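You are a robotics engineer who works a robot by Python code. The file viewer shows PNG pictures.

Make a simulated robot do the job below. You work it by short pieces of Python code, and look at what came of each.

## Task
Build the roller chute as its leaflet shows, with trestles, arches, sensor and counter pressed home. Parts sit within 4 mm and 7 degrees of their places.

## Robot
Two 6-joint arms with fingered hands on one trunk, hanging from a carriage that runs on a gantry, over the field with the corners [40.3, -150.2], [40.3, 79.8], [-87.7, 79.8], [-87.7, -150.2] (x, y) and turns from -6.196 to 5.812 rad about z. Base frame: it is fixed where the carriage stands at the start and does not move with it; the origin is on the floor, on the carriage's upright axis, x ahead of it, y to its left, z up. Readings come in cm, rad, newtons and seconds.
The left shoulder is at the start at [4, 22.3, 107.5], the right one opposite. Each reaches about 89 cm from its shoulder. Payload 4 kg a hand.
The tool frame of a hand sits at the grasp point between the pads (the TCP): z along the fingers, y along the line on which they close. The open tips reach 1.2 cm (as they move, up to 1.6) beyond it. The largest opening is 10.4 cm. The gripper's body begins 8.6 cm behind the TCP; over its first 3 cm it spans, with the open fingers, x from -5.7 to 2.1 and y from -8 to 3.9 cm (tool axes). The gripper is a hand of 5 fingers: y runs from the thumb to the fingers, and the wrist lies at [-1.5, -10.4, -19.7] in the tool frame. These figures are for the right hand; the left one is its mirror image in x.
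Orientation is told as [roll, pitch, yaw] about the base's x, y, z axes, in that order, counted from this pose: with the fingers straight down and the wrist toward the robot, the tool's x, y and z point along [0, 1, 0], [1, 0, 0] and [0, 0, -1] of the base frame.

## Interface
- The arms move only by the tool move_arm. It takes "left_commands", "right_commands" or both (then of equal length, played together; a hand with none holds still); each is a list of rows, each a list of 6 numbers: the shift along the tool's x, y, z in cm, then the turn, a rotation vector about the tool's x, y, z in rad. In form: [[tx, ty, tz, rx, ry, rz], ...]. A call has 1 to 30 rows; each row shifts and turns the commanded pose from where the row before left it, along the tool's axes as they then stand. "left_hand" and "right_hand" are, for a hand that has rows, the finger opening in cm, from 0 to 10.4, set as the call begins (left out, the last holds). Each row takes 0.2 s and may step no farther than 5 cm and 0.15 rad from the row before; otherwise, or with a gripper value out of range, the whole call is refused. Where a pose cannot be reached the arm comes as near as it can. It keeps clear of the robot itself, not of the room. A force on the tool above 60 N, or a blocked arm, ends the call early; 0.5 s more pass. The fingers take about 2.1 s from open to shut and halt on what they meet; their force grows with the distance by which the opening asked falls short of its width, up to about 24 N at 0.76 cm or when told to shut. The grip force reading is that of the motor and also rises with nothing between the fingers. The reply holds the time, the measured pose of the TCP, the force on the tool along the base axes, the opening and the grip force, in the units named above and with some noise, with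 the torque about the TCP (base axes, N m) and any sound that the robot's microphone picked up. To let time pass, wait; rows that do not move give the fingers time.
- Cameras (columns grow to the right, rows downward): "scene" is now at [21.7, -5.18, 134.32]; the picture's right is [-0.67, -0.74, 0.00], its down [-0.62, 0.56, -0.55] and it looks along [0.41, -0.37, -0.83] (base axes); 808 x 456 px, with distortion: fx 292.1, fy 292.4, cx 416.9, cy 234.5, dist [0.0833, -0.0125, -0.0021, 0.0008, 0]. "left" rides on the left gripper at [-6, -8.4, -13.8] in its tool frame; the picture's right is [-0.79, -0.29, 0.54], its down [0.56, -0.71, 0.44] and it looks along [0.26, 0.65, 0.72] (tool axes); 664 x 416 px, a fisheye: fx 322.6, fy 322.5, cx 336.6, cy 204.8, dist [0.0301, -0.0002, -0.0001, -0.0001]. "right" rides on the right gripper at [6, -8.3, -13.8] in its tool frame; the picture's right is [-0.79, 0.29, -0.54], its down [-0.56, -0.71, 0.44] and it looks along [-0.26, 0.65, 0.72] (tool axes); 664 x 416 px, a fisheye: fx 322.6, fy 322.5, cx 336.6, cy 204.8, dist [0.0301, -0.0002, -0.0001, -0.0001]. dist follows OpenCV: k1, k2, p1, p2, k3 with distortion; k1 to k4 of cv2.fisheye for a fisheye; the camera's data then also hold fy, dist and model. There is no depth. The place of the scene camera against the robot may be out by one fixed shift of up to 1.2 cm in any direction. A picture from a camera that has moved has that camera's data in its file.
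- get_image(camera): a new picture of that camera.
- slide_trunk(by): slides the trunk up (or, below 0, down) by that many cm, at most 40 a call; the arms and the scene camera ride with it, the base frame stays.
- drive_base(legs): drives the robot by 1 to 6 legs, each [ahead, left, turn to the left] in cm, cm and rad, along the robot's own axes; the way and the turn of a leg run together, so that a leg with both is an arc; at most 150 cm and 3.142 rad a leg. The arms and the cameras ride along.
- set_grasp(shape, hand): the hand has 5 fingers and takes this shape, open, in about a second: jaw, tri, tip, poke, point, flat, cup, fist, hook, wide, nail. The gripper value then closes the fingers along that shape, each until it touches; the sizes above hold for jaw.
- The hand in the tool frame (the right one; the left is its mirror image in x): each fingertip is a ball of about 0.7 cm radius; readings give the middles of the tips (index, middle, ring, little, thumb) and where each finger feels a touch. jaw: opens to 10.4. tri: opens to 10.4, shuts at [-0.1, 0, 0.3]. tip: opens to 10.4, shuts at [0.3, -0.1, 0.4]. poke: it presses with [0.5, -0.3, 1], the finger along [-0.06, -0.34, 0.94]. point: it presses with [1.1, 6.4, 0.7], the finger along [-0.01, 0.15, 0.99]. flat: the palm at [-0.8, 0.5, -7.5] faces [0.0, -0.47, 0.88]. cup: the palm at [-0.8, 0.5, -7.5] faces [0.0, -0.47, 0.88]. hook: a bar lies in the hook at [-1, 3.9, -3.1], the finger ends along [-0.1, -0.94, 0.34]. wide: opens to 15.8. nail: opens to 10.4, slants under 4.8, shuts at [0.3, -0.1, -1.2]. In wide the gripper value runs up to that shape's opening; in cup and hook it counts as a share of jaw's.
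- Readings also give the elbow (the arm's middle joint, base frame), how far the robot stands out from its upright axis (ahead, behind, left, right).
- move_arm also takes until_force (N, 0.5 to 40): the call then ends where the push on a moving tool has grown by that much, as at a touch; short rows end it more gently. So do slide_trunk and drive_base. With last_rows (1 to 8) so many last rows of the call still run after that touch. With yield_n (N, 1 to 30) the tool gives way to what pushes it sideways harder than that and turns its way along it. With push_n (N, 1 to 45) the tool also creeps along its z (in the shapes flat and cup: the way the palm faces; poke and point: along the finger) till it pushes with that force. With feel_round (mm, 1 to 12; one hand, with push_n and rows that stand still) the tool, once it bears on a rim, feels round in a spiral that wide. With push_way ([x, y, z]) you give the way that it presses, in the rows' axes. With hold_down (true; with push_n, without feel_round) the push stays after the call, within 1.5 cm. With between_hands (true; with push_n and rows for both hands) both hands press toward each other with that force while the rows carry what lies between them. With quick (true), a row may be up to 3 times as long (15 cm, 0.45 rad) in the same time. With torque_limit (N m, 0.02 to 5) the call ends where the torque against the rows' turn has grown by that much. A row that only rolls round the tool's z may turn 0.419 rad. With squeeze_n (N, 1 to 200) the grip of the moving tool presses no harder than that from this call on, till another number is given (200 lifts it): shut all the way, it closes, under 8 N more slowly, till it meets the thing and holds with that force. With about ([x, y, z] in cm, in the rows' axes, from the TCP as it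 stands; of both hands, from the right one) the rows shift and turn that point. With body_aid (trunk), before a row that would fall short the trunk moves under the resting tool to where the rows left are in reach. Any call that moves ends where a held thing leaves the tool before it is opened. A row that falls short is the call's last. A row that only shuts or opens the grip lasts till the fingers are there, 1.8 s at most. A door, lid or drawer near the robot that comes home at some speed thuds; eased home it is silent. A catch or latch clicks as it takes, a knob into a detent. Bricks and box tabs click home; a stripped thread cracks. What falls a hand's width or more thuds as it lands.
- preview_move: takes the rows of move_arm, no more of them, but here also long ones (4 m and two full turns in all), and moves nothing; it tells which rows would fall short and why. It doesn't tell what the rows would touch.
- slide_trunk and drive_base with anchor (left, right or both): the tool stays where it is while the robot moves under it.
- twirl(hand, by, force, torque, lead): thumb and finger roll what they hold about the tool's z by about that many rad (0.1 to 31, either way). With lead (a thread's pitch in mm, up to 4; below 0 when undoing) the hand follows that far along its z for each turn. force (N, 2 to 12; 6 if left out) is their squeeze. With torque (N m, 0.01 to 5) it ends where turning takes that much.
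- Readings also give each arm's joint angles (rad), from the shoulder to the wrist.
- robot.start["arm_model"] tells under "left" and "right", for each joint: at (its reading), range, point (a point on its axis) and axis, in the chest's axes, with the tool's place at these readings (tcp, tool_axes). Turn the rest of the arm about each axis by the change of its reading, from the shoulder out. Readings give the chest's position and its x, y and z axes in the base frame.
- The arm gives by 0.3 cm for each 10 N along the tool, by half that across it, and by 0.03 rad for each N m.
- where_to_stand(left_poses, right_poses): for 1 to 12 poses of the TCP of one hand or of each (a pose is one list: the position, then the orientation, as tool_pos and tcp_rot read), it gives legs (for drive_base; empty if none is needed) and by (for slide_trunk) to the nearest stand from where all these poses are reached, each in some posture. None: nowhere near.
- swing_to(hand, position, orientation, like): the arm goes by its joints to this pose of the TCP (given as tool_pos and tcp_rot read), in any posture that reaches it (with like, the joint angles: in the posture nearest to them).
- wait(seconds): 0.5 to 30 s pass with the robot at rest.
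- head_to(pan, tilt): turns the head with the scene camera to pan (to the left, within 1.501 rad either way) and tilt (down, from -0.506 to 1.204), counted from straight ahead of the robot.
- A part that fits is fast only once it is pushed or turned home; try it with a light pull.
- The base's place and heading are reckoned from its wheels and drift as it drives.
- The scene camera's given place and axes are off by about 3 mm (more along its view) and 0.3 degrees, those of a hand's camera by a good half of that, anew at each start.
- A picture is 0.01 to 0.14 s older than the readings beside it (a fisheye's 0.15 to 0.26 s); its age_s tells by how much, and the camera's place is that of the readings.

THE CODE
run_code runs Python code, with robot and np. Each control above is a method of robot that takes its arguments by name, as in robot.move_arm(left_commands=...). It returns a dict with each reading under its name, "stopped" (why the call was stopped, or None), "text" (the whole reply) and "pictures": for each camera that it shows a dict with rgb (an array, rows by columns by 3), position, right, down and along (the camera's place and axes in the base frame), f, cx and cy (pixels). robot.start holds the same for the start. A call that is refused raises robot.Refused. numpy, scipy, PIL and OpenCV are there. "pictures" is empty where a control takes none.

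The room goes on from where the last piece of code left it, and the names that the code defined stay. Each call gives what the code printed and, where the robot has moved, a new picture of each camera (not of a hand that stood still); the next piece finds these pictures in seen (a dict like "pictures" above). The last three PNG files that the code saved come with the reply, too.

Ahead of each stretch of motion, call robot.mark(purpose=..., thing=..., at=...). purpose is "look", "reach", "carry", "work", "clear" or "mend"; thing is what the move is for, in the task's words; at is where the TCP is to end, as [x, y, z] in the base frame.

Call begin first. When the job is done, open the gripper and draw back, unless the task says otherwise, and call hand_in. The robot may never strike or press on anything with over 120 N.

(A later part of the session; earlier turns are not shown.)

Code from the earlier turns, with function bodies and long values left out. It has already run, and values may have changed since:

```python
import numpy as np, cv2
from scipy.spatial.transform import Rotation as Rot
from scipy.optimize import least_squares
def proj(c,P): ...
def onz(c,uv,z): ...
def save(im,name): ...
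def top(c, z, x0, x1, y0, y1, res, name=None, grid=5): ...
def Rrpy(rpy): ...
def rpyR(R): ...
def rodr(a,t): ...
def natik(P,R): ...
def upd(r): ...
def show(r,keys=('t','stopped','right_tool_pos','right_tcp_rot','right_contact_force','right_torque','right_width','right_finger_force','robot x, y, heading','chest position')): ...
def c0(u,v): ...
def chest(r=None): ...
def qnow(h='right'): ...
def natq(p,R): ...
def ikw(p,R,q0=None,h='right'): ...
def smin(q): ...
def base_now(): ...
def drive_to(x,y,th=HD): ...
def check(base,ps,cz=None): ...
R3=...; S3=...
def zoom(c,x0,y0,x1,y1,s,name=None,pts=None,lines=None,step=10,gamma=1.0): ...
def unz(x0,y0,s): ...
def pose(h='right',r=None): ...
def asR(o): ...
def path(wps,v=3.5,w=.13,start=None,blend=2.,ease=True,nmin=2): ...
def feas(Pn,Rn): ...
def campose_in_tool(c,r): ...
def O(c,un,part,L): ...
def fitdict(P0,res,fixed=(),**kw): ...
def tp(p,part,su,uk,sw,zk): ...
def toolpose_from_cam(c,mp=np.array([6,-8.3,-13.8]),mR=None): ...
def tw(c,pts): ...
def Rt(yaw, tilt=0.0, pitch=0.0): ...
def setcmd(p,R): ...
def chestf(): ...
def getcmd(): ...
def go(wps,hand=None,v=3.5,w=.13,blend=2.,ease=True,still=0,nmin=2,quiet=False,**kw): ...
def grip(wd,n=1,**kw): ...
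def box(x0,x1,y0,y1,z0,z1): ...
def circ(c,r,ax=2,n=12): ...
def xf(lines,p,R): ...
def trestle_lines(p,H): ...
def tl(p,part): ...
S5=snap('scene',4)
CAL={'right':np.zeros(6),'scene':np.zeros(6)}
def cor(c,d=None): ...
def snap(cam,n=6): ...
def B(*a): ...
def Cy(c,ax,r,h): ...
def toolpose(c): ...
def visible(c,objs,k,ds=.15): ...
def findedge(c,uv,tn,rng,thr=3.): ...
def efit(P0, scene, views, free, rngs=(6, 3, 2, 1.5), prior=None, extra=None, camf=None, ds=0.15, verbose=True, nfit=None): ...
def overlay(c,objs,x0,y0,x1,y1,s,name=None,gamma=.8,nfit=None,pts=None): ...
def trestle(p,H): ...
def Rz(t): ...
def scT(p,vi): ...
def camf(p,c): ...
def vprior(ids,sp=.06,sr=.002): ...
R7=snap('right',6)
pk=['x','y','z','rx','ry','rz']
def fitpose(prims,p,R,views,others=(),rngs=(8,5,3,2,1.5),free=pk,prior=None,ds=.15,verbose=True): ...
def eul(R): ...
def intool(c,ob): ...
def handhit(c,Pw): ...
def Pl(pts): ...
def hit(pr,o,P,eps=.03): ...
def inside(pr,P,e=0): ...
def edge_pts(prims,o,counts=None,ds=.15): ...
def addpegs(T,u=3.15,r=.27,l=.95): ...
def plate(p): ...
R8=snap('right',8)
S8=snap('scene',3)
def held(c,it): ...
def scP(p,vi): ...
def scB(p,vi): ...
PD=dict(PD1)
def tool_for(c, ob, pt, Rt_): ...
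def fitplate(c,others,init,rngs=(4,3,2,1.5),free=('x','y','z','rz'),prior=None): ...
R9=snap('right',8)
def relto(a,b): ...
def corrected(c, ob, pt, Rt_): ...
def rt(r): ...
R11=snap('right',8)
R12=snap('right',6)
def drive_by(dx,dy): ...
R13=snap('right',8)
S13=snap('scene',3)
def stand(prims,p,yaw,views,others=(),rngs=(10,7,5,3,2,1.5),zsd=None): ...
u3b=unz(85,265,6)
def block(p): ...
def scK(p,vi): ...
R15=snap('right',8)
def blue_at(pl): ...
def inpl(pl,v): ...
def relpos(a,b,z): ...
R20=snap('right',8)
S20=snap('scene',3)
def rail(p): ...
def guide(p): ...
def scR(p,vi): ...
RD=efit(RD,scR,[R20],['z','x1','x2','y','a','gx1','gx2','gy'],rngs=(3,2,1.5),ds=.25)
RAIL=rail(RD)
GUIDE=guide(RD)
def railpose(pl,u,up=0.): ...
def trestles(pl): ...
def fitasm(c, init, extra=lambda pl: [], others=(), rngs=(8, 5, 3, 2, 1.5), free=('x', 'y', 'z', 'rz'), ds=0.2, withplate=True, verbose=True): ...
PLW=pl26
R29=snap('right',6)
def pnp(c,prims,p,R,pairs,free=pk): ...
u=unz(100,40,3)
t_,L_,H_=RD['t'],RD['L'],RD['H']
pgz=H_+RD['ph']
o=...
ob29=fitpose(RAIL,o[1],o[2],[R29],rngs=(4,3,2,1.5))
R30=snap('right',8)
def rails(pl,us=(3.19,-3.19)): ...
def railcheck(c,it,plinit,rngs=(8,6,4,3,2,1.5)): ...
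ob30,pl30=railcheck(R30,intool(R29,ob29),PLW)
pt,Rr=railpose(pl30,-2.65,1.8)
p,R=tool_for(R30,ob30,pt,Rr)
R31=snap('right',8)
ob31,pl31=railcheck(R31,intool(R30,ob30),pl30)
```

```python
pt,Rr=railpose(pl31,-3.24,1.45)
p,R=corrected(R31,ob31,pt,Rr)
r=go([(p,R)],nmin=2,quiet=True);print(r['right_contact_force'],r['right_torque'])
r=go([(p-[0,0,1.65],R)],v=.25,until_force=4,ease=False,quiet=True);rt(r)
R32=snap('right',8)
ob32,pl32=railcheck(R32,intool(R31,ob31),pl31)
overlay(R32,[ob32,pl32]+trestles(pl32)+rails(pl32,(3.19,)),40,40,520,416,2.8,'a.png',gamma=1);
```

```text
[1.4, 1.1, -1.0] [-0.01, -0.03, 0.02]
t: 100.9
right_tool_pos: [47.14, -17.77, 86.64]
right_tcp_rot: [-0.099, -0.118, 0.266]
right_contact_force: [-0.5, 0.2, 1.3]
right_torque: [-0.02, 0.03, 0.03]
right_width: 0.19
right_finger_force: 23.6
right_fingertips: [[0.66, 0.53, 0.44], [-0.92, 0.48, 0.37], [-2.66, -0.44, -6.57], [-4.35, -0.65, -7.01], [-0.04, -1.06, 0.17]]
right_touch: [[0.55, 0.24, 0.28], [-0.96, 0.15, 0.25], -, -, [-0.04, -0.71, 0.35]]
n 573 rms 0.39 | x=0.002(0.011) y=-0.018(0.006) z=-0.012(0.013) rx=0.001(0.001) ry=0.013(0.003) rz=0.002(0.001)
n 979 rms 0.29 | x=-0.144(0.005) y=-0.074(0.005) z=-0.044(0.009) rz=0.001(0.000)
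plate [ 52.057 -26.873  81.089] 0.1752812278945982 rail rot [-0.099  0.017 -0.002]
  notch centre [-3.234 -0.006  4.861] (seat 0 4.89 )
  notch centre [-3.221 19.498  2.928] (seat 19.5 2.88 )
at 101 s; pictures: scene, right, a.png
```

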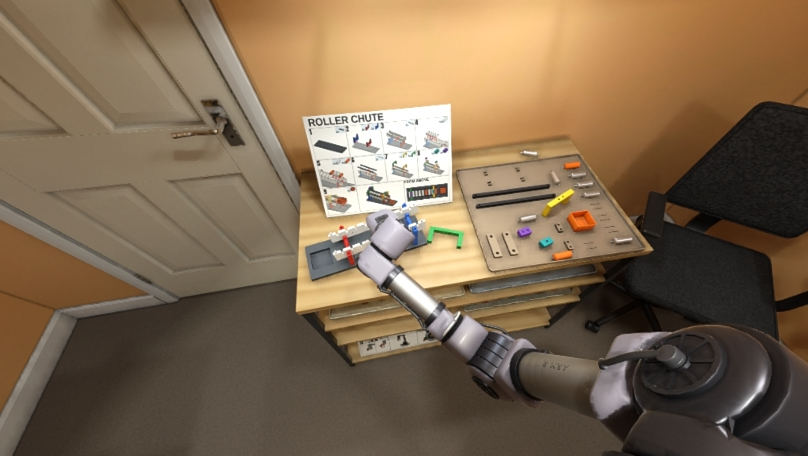

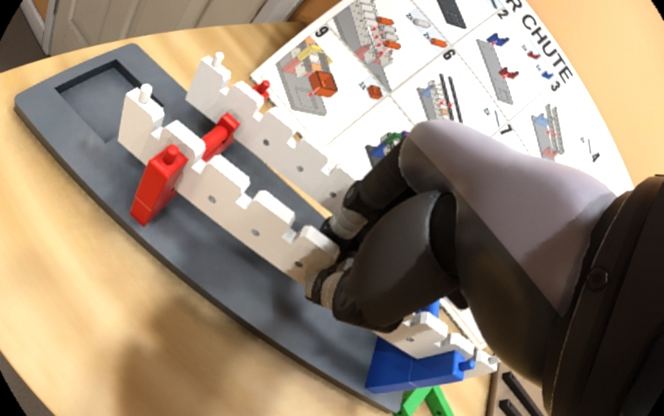

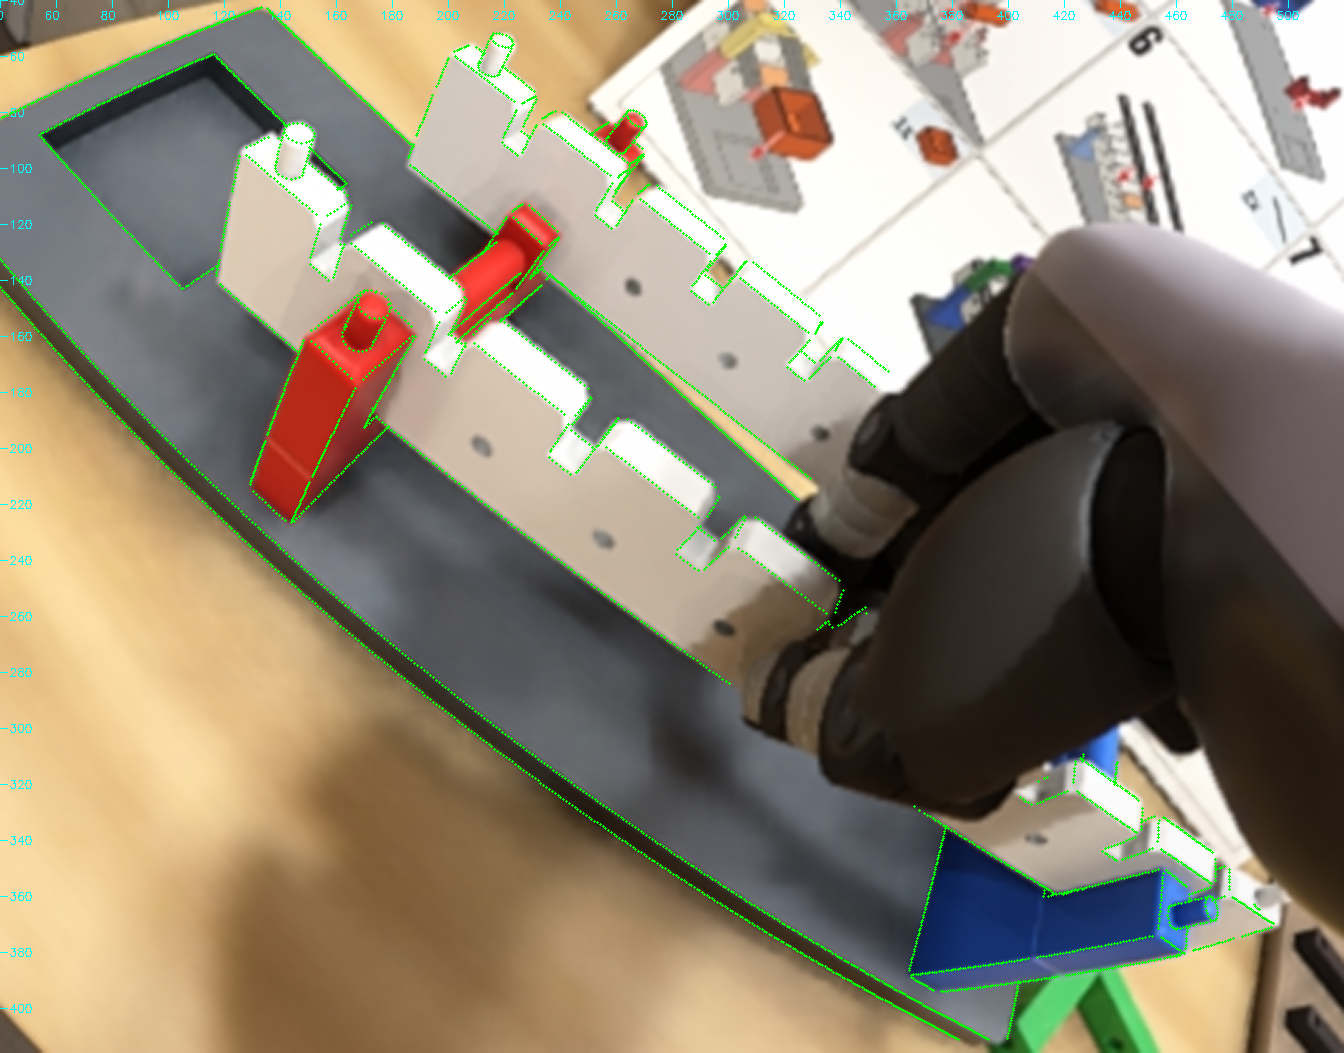

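```python
PLW=(plate(PD),np.array([52.07,-26.85,81.12]),Rz(.1755))
S32=snap('scene',3)
guides=[(GUIDE,np.array([RD[k],RD['gy'],RD['z']]),Rz(RD['a'])) for k in ('gx1','gx2')]
def scS(p,vi):
    if vi==0: return [PLW]+guides
    return [PLW]+trestles(PLW)+guides
S20['masks']=[[(365,165),(440,165),(700,400),(560,400),(365,225)]];S5['masks']=[[(370,195),(470,195),(700,400),(520,400),(370,260)]]
sk=['s%d'%i for i in range(6)]
q=efit({**{k:0. for k in sk}},scS,[S5,S20],sk,rngs=(6,4,3,2,1.5),camf=lambda p,c:cor(c,np.array([p[k] for k in sk])),prior={k:(0,s_) for k,s_ in zip(sk,[1,1,1,.005,.005,.005])},ds=.4)
CAL['scene']=np.array([q[k] for k in sk])
overlay(S20,scS(0,1),80,150,520,400,3,'a.png')
top(cor(S32),81,30,85,-95,-30,18,'b.png');top(cor(S5),81,30,85,-95,-30,18,'c.png');
```

```text
n 1556 rms 0.28 | s0=-0.337(0.119) s1=0.488(0.152) s2=1.597(0.113) s3=0.002(0.002) s4=0.003(0.002) s5=-0.006(0.001)
at 101 s; pictures: a.png, b.png, c.png
```

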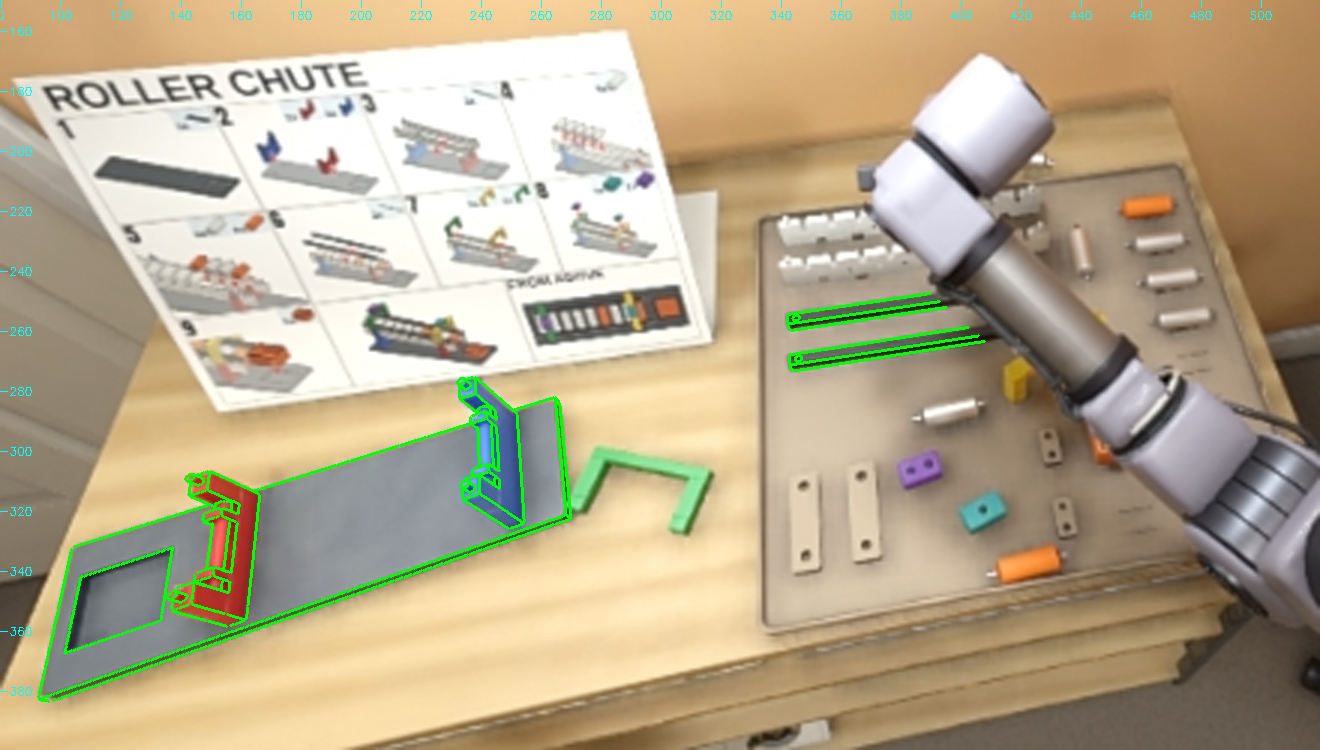

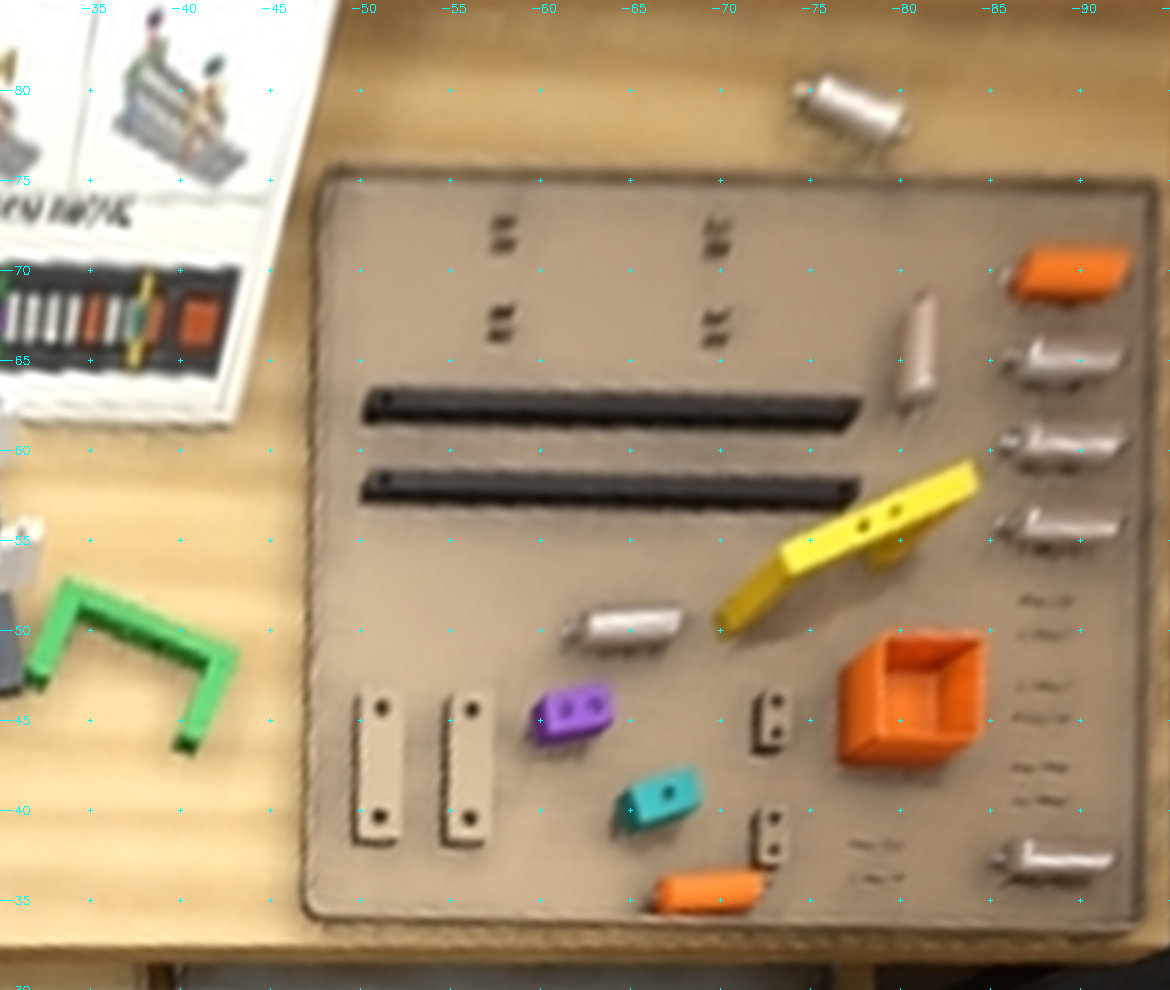

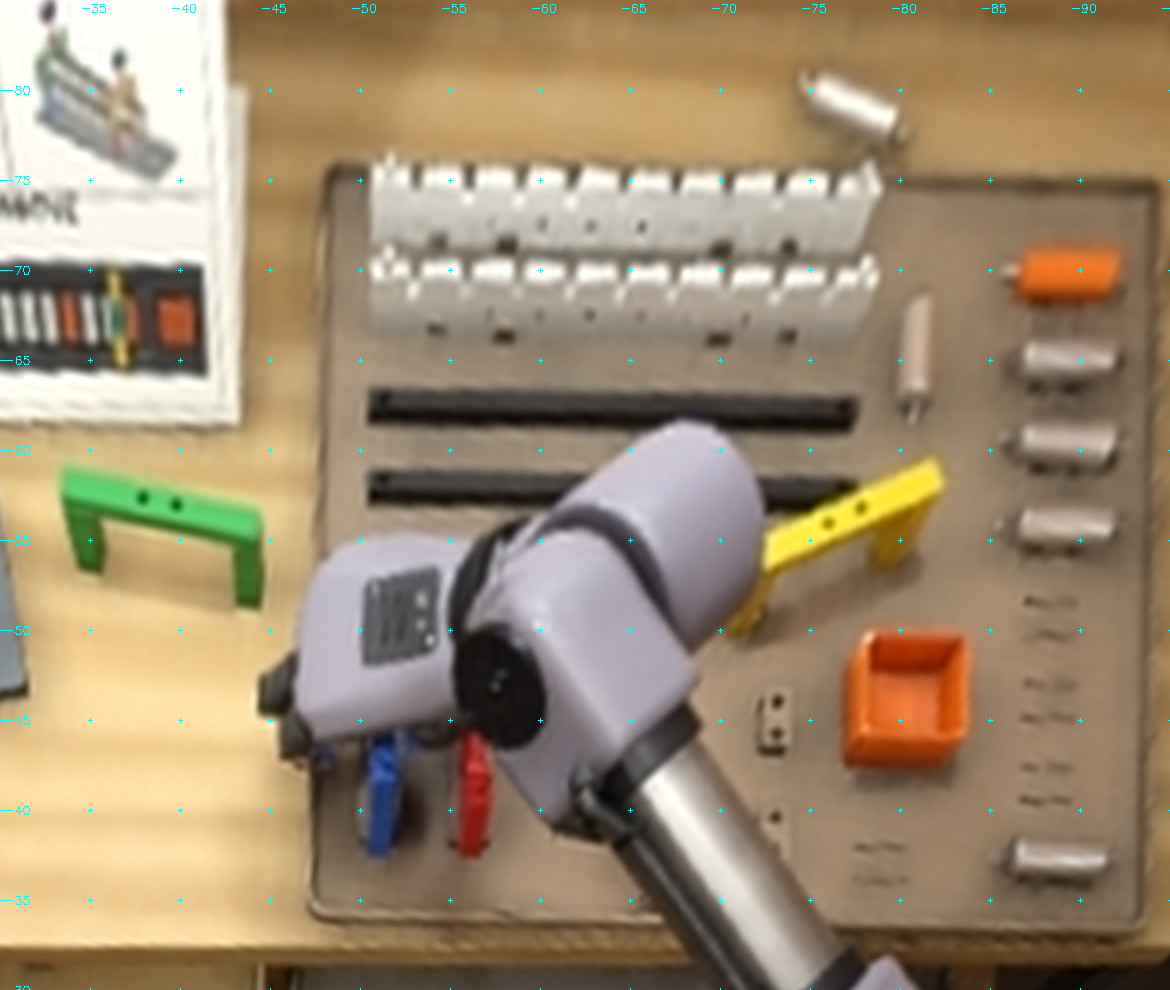

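```python
def lab(im,t):
    im=im.copy();cv2.putText(im,t,(8,im.shape[0]-10),0,.7,(0,255,255),2);return im
rows=[np.hstack([lab(c['rgb'],n) for c,n in L]) for L in [[(R7,'R7'),(R8,'R8')],[(R9,'R9'),(R11,'R11')],[(R12,'R12'),(R13,'R13')]]]
save(np.vstack(rows),'a.png')
a=zoom(S8,370,190,490,280,6);b=zoom(S13,260,200,380,290,6);save(np.hstack([a,b]),'b.png')
```

```text
at 101 s; pictures: a.png, b.png
```

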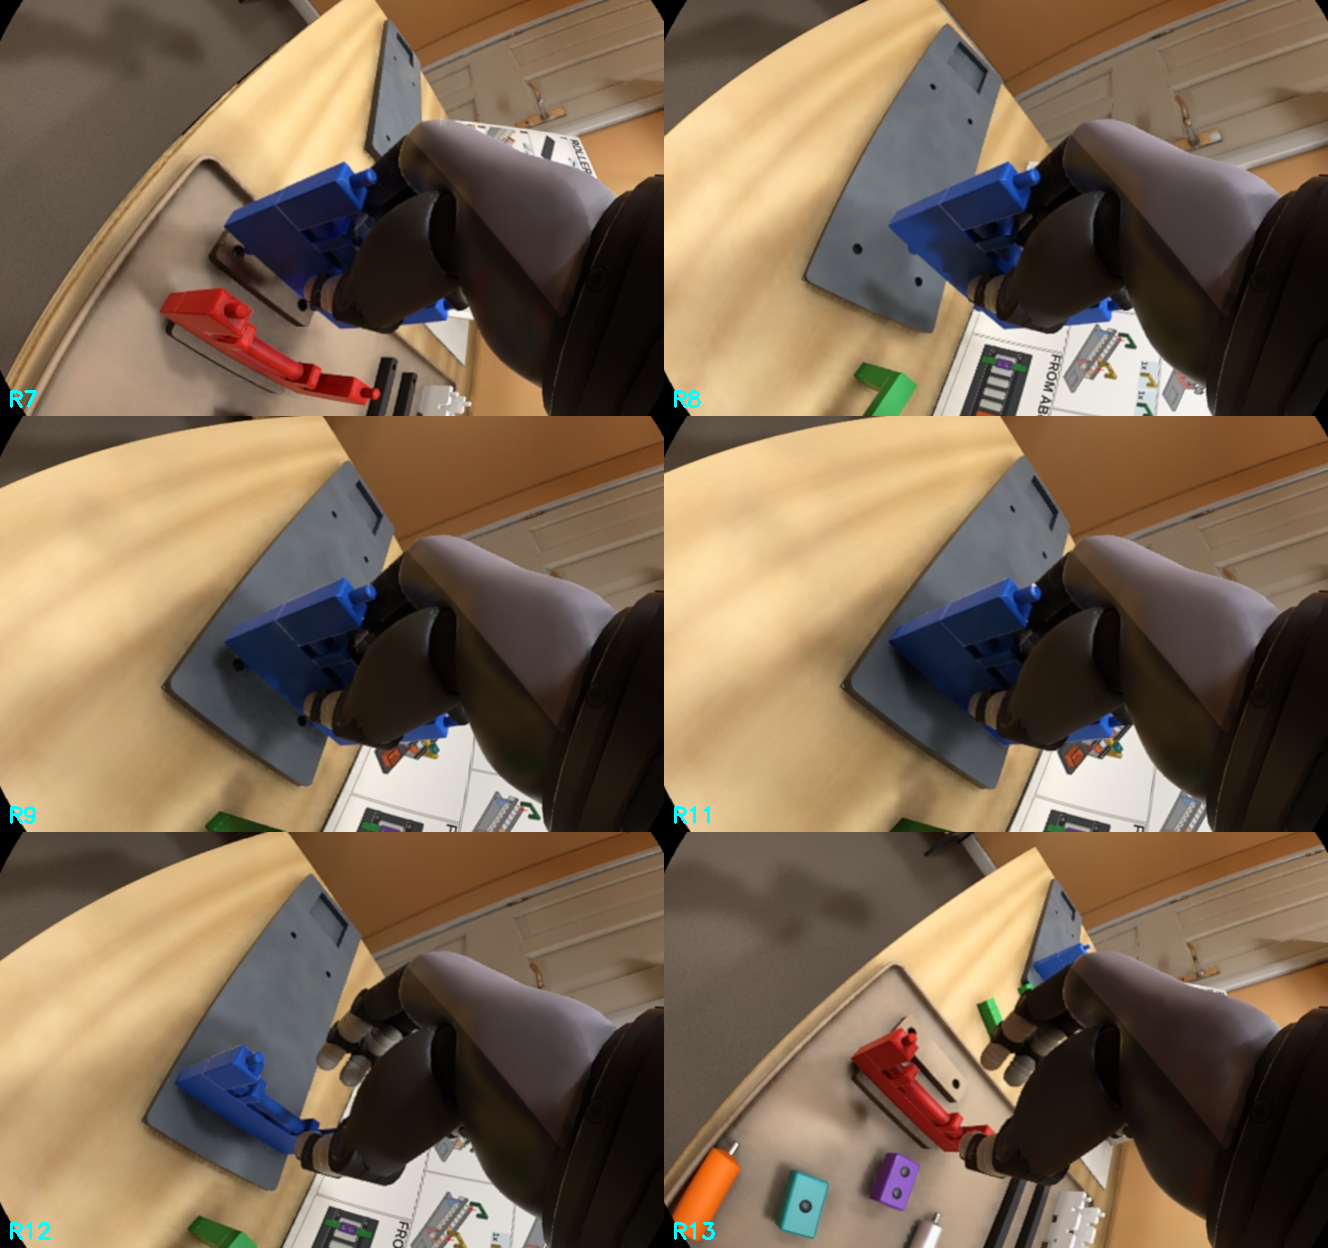

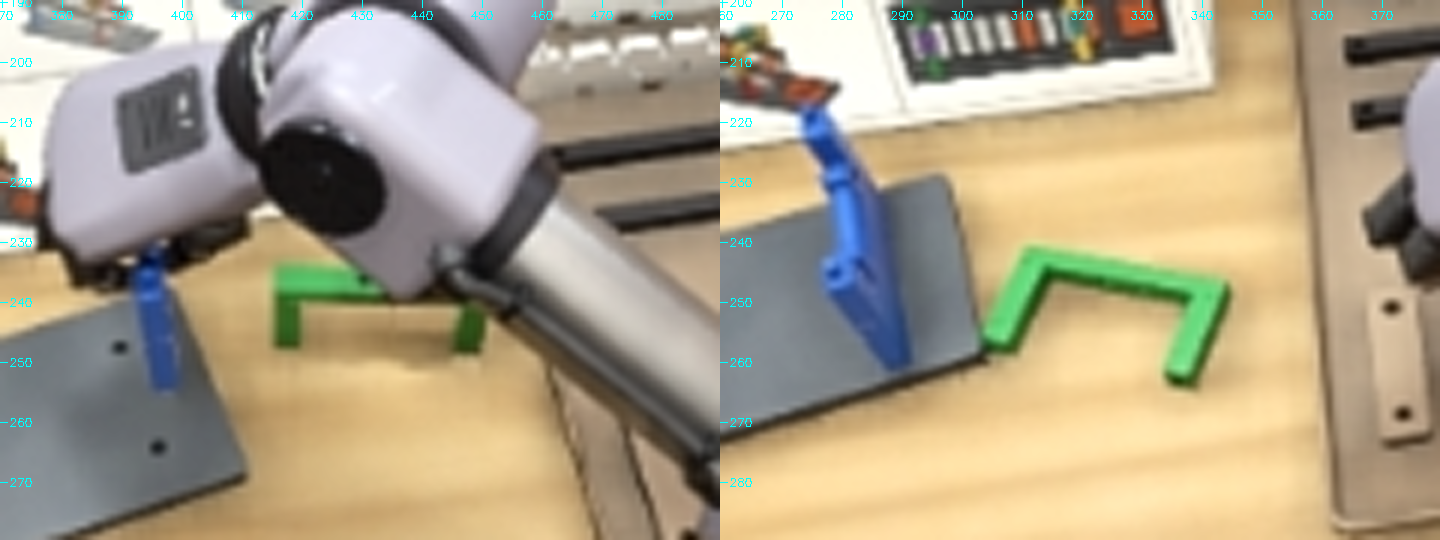

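```python
for n,c in (('R12',R12),('R13',R13),('R15',R15),('R20',R20)):
    print(n,[(k,v) for k,v in c['rd'].items() if k in('heard','stopped','t','right_contact_force','right_tool_pos')]);print([l for l in c['rd']['text'].split('\n') if ':' not in l[:32] or 'heard' in l])
zoom(R13,290,120,400,220,8,'a.png');zoom(R30,300,380,400,416,8,'b.png');zoom(S32,410,210,480,265,14,'c.png');
```

```text
R12 [('stopped', None), ('t', 37.5), ('right_tool_pos', [51.62, -26.67, 90.56]), ('right_contact_force', [0.6, 0.1, -0.1])]
["right joints allow a turn about the tool's z of: [3.491, -1.047]"]
R13 [('stopped', None), ('t', 39.8), ('right_tool_pos', [42.31, -57.12, 90.53]), ('right_contact_force', [0.1, 0.8, 0.0])]
[]
R15 [('stopped', None), ('t', 49.3), ('right_tool_pos', [48.11, -7.74, 94.2]), ('right_contact_force', [0.7, 0.3, -0.5])]
[]
R20 [('stopped', None), ('t', 65.0), ('right_tool_pos', [65.54, -68.34, 93.91]), ('right_contact_force', [-0.2, -0.1, 0.7])]
[]
at 101 s; pictures: a.png, b.png, c.png
```

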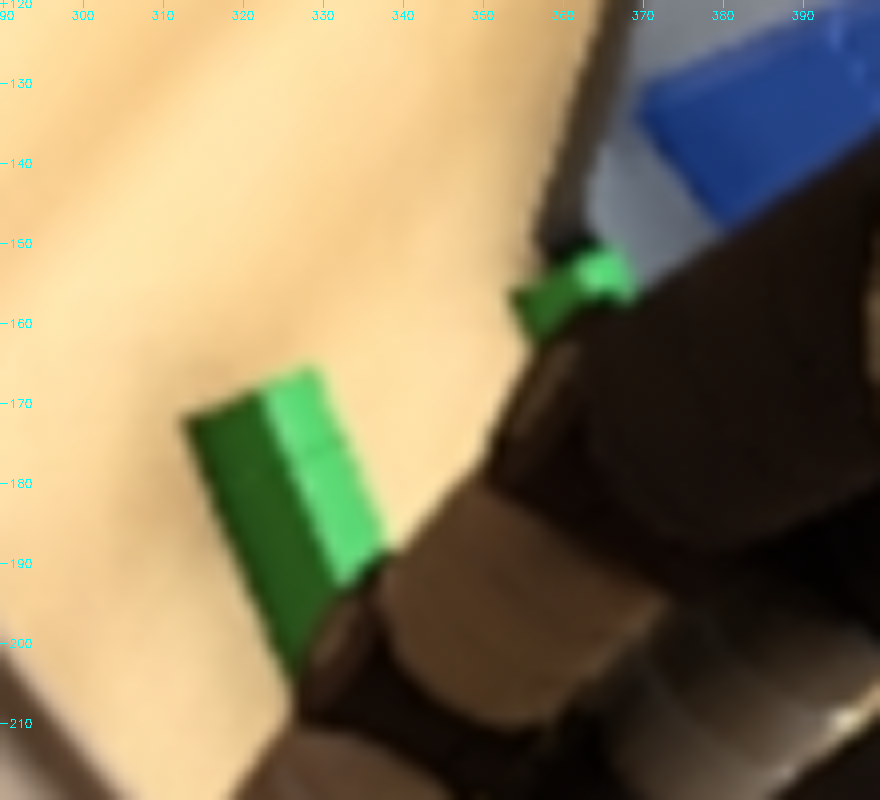

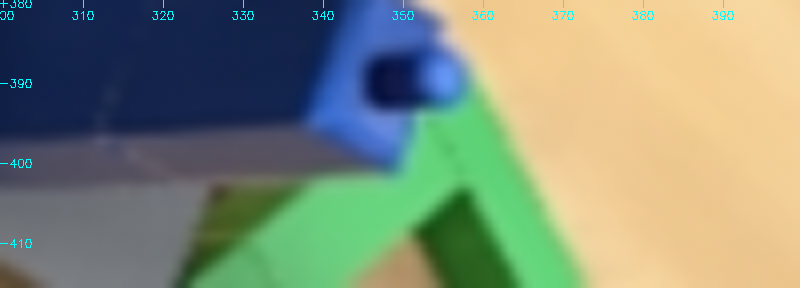

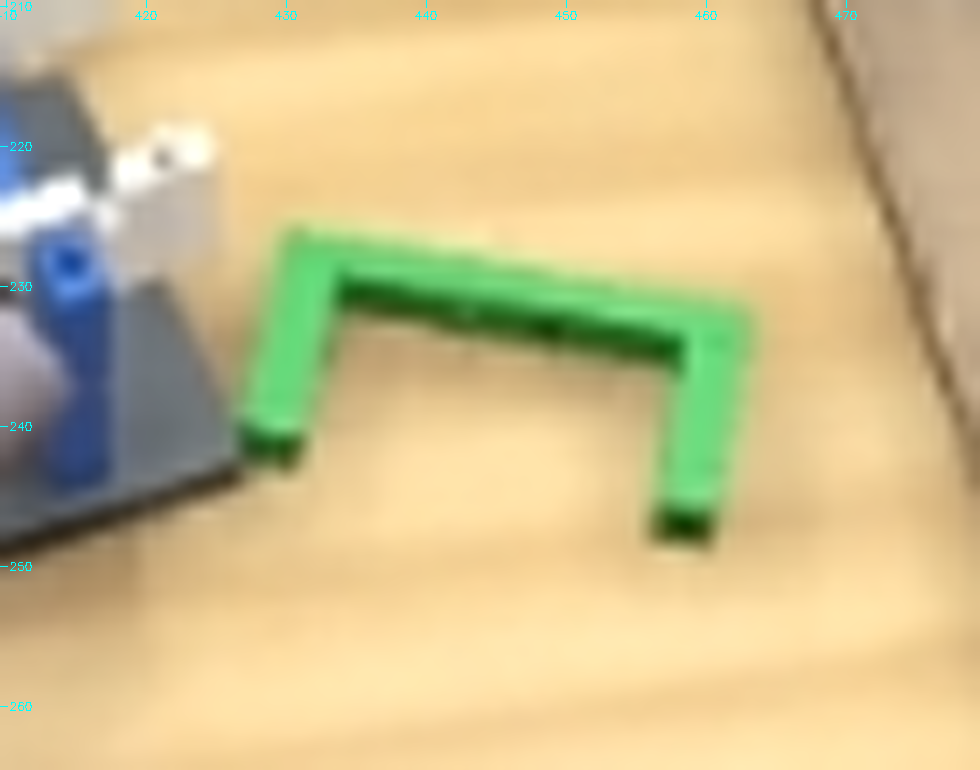

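```python
def roller(r,h=2.6,ph=3.6,pr=.21): return [Cy((0,0,0),0,r,h),Cy((0,0,0),0,pr,ph)]
def scW(p,vi): return [(roller(p['r'],p['h'],p['ph'],p['pr']),np.array([p['x'],p['y'],80.13+p['r']+p['dz']]),Rz(p['t']))]
def initroller(c,a,b,z=81.05):
    A,B_=onz(cor(c),a,z),onz(cor(c),b,z);print(A,B_,np.linalg.norm(A-B_));return dict(x=(A[0]+B_[0])/2,y=(A[1]+B_[1])/2,t=np.arctan2(*(A-B_)[1::-1]),r=.9,h=2.6,ph=3.6,pr=.21,dz=0.)
ims=[]
for c,a,b,win in [(R3,u3b(1098,270),u3b(1066,665),(225,295,305,390)),(R3,u3b(197,285),u3b(125,735),(75,300,155,395))]:
    w=initroller(c,a,b);w=efit(w,scW,[c],['x','y','t','r','h','ph','pr'],rngs=(3,2,1.5),ds=.08);ims.append(overlay(c,scW(w,0),*win,7))
save(np.hstack(ims),'a.png')
def Rp(yaw,tilt,pitch): return Rrpy([0,0,yaw])@rodr([1,0,0],pitch)@rodr([0,1,0],-tilt)
for pitch in (.35,.54):
  for tilt in (0,.28):
    print('pitch',pitch,'tilt',tilt)
    for a_ in (46,50,54,58):
        row=''
        for b_ in (-28,-35,-42):
            P=np.array([[a_,b_,z-131.3] for z in (86,94)]);q,s=natik(P,np.tile(Rp(np.pi/2+.176-.7,tilt,pitch),(2,1,1)));row+='  %.2f/%2.0f'%(s.min(),smin(q).min())
        print(a_,row)
```

```text
[ 49.855 -61.011  81.05 ] [ 50.322 -68.111  81.05 ] 7.114832069405357
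n 264 rms 0.36 | x=49.974(0.012) y=-64.569(0.016) t=1.633(0.006) r=0.724(0.011) h=2.437(0.018) ph=3.478(0.032) pr=0.307(0.024)
[ 35.021 -65.608  81.05 ] [ 35.613 -72.632  81.05 ] 7.048800138580475
n 273 rms 0.30 | x=35.288(0.008) y=-69.114(0.013) t=1.646(0.004) r=0.965(0.009) h=2.459(0.015) ph=3.494(0.028) pr=0.123(0.015)
pitch 0.35 tilt 0
46   -0.27/10  0.02/ 9  0.14/ 9
50   -0.07/11  0.04/11  0.11/10
54   0.05/13  0.08/11  0.14/ 9
58   0.14/10  0.16/ 9  0.21/ 7
pitch 0.35 tilt 0.28
46   0.08/ 9  0.17/ 9  0.34/ 8
50   0.13/11  0.18/10  0.29/10
54   0.18/12  0.22/12  0.29/11
58   0.25/14  0.28/13  0.33/11
pitch 0.54 tilt 0
46   -0.55/11  -0.45/11  -0.14/10
50   -0.27/13  -0.21/12  0.00/11
54   0.01/12  0.03/11  0.08/ 9
58   0.12/ 9  0.13/ 8  0.19/ 6
pitch 0.54 tilt 0.28
46   0.04/11  0.04/10  0.12/ 9
50   0.09/12  0.09/11  0.14/11
54   0.15/14  0.15/13  0.19/12
58   0.23/12  0.23/12  0.27/11
at 101 s; pictures: a.png
```

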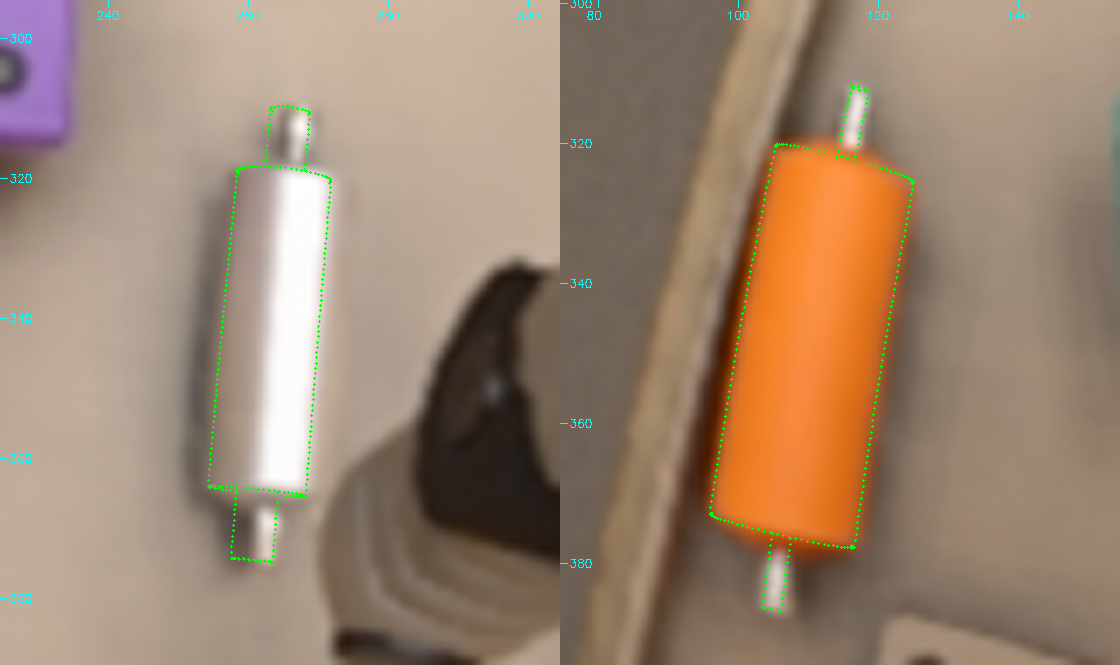

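```python
def ev(r):
    s=[l for l in r['text'].split('\n') if l.startswith(('heard','stopped'))]
    if s: print('   >>',s)
_show=show
def show(r,keys=('t','right_tool_pos','right_tcp_rot','right_contact_force','right_width','right_finger_force')): _show(r,keys);ev(r)
p,R=getcmd()
robot.mark(purpose='clear',thing='second side rail',at=(p+[0,0,6.5]).tolist())
r=grip(2.6)
ph=relpos(56,-39,93)
r=go([(p+[0,0,3.8],R),(ph,Rt(.06,.28))],v=2.5)
R33=snap('right',6)
robot.mark(purpose='reach',thing='steel roller 1',at=[50.1,-64.6,81.4])
r=drive_by(50.1-ph[0],-64.6-ph[1])
R34=snap('right',8)
STEEL=roller(.95,2.5,3.5,.25);ORANGE=roller(1.03,2.52,3.5,.25)
overlay(R34,[(STEEL,np.array([50.05,-64.57,81.08]),Rz(1.633))],100,200,400,416,4.5,'a.png');
```

```text
t=102.4; tool_pos=[47.11, -17.87, 86.68]; tcp_rot=[-0.099, -0.118, 0.266]; contact_force=[0.9, -0.1, 0.0]; width=2.41; finger_force=0.0
[[0.69, 2.06, 0.39], [-0.93, 1.99, 0.45], [-2.59, -0.65, -5.64], [-4.23, -0.96, -6.31], [-0.02, -2.1, 0.34]] []
t=103.9; tool_pos=[47.83, -21.13, 92.98]; tcp_rot=[-0.273, 0.0, 0.057]; contact_force=[0.8, 0.2, 1.2]; width=2.41; finger_force=0.0
t=106.7; tool_pos=[49.79, -64.35, 93.05]; tcp_rot=[-0.273, 0.0, 0.057]; contact_force=[-0.2, 0.3, 0.4]; width=2.41; finger_force=0.0
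at 107 s; pictures: scene, right, left, a.png
```

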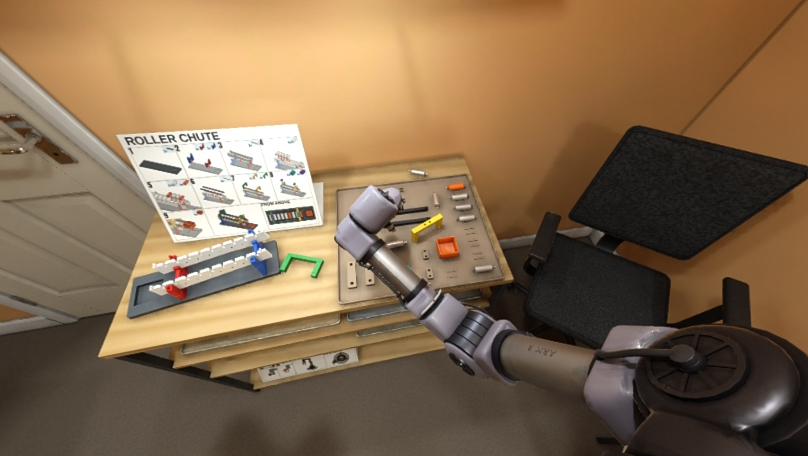

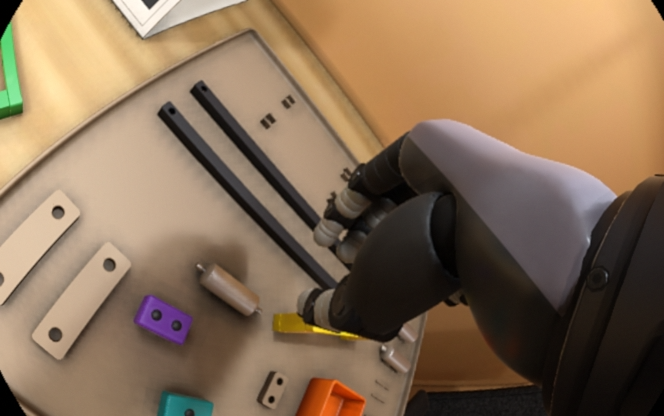

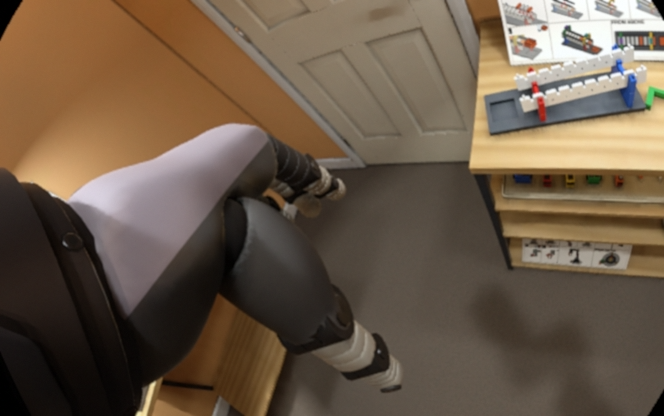

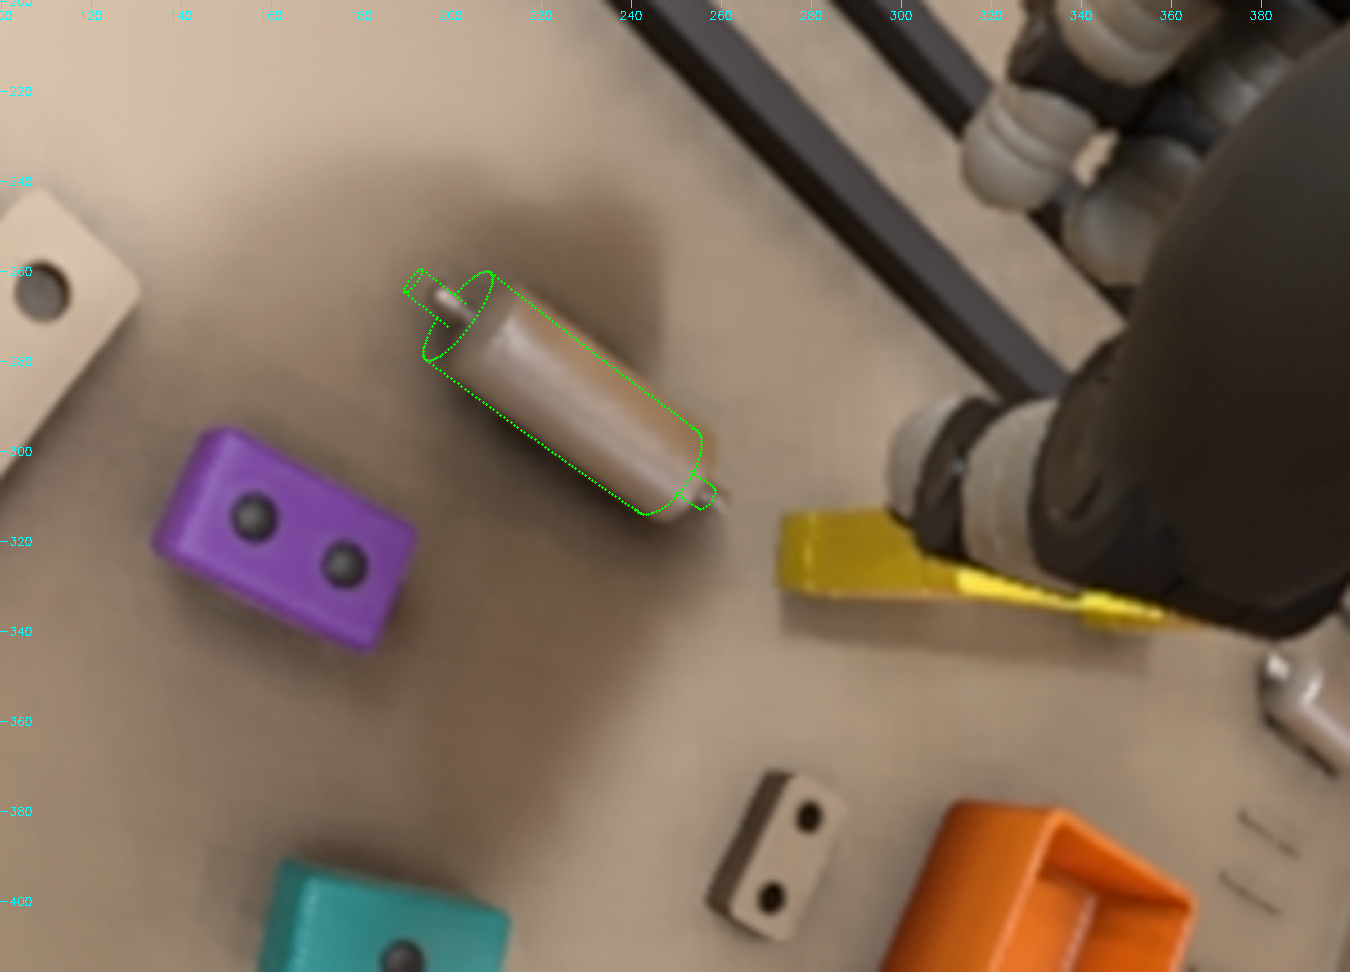

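```python
def lie(prims,r_,x,y,t,views,others=(),rngs=(6,4,3,2,1.5),z0=80.13):
    return fitpose(prims,[x,y,z0+r_],Rz(t),views,others,rngs=rngs,free=('x','y','rz'),ds=.08)
w1=lie(STEEL,.95,50.05,-64.9,1.633,[R34]);print(w1[1],eul(w1[2]))
def arch(p):
    return [B(-p['L'],p['L'],-p['T'],p['T'],p['H']-p['bh'],p['H'])]+[B(s*p['L'],s*p['Li'],-p['T'],p['T'],0,p['H']-p['bh']) for s in (-1,1)]+[Pl(circ((s*p['hu'],0,p['H']),p['hr'],n=16)) for s in (-1,1)]
AD=dict(L=5.25,Li=4.0,T=.6,H=5.2,bh=1.2,hu=.95,hr=.3,x=52.4,y=-74.6,z=80.13,t=-1.17,gx=53.0,gy=-38.6,gt=-1.8)
def scA(p,vi): return [(arch(p),np.array([p['x'],p['y'],p['z']]),Rz(p['t']))]
S34=snap('scene',3)
AD=efit(AD,scA,[S5,S32,S34,S3],['L','Li','T','H','bh','hu','x','y','t'],rngs=(5,3,2,1.5),ds=.15,prior={k:(v,.5) for k,v in AD.items()})
a=overlay(R34,[w1]+scA(AD,0),180,240,400,360,6,'a.png');overlay(S34,scA(AD,0),400,200,460,250,12,'b.png');overlay(R3,scA(AD,0),230,370,330,416,8,'c.png');
```

```text
n 282 rms 0.45 | x=0.122(0.011) y=-0.129(0.018) rz=0.011(0.005)
[ 50.172 -65.029  81.08 ] [0.    0.    1.644]
n 1619 rms 0.30 | L=5.292(0.028) Li=4.068(0.049) T=0.847(0.011) H=5.550(0.064) bh=0.008(0.045) hu=0.950(0.500) x=52.812(0.040) y=-75.195(0.027) t=-1.147(0.003)
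at 107 s; pictures: a.png, b.png, c.png
```

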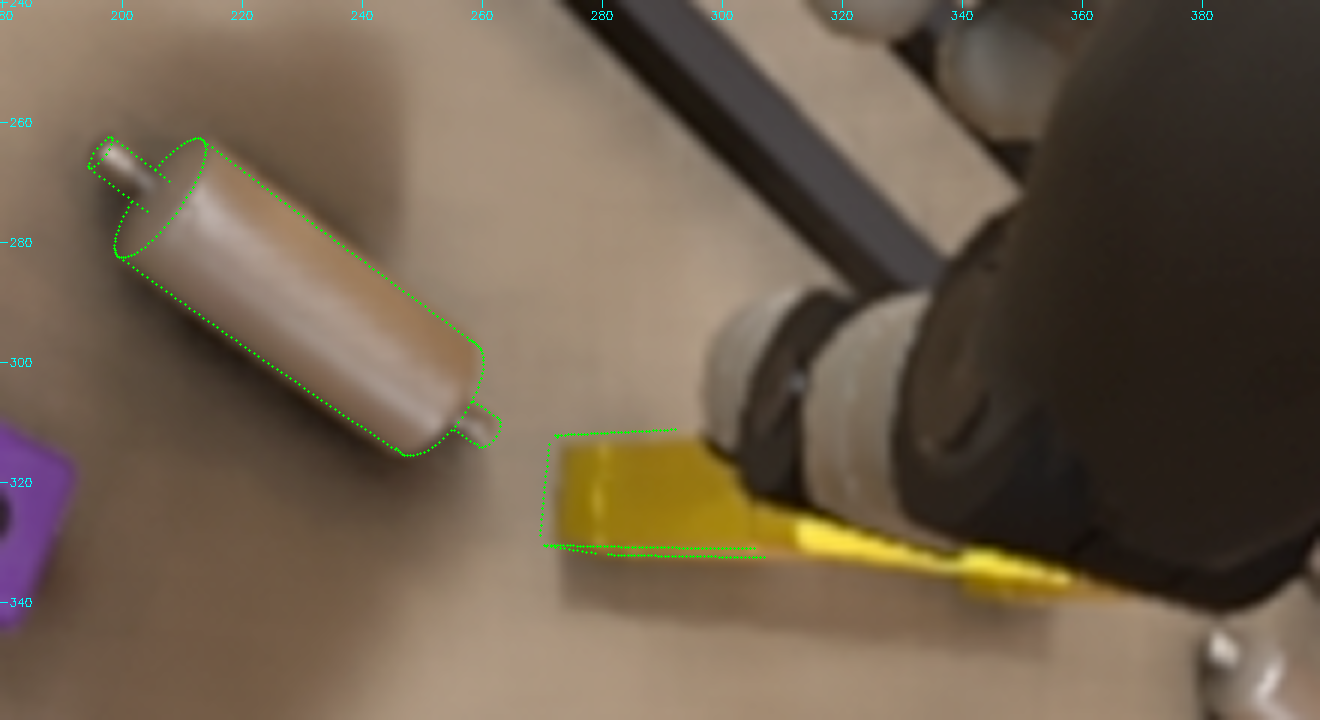

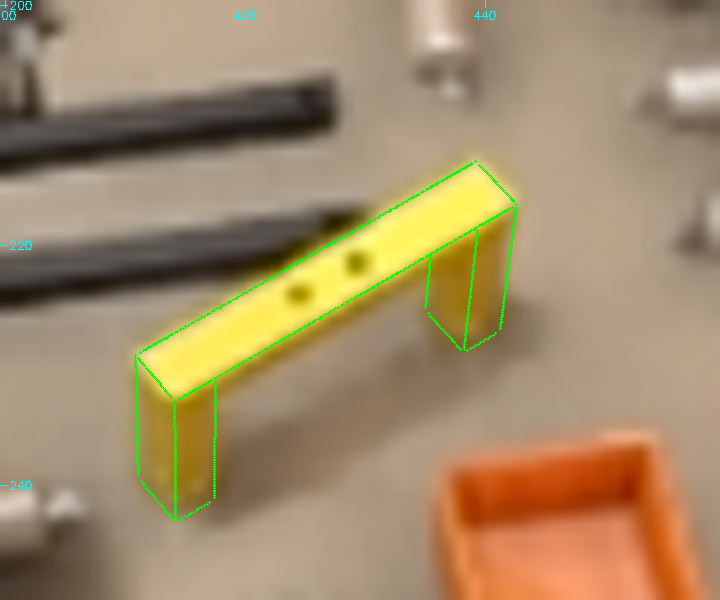

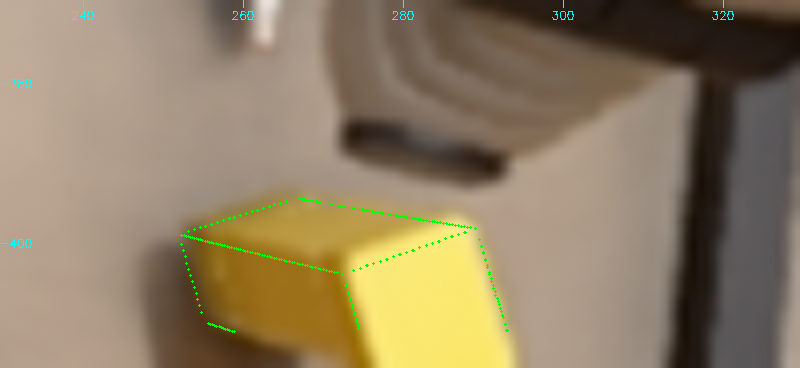

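```python
TILT=.28;PITCH=.54;YP=np.pi/2+.1755
GC=np.array([-.05,-.08,.33])
def pick_roller(w,yaw,opening=3.4,dz=.06,tilt=TILT,pitch=0.,along=0.):
    Rg=Rp(yaw,tilt,pitch);pg=w[1]+[0,0,dz]-Rg@GC+along*Rrpy([0,0,yaw])[:,0]
    r=go([(pg+[0,0,4],Rg),(pg+[0,0,.9],Rg)],hand=opening,v=3)
    r=go([(pg,Rg)],v=.45,until_force=4,ease=False)
    return pg,Rg
pg,Rg=pick_roller(w1,eul(w1[2])[2]-np.pi/2)
R35=snap('right',6)
w1b=lie(STEEL,.95,w1[1][0],w1[1][1],1.644,[R35]);print(w1b[1],intool(R35,w1b)[0])
overlay(R35,[w1b],220,200,420,360,6,'a.png');
```

```text
t=108.9; tool_pos=[50.2, -64.94, 82.27]; tcp_rot=[-0.282, -0.004, 0.077]; contact_force=[0.1, 0.5, 0.2]; width=3.1; finger_force=0.0
t=110.0; tool_pos=[50.14, -64.85, 81.78]; tcp_rot=[-0.282, -0.004, 0.075]; contact_force=[-0.4, -0.6, 0.5]; width=3.32; finger_force=0.0
   >> ["stopped in row 2 (right hand): the force on the tool changed by as much as was asked; the commanded pose now lies on the row's line, as far along as the tool got"]
n 173 rms 0.48 | x=0.101(0.016) y=0.087(0.013) rz=0.044(0.007)
[ 50.273 -64.941  81.08 ] [-0.065 -0.01   0.814]
at 110 s; pictures: scene, right, a.png
```

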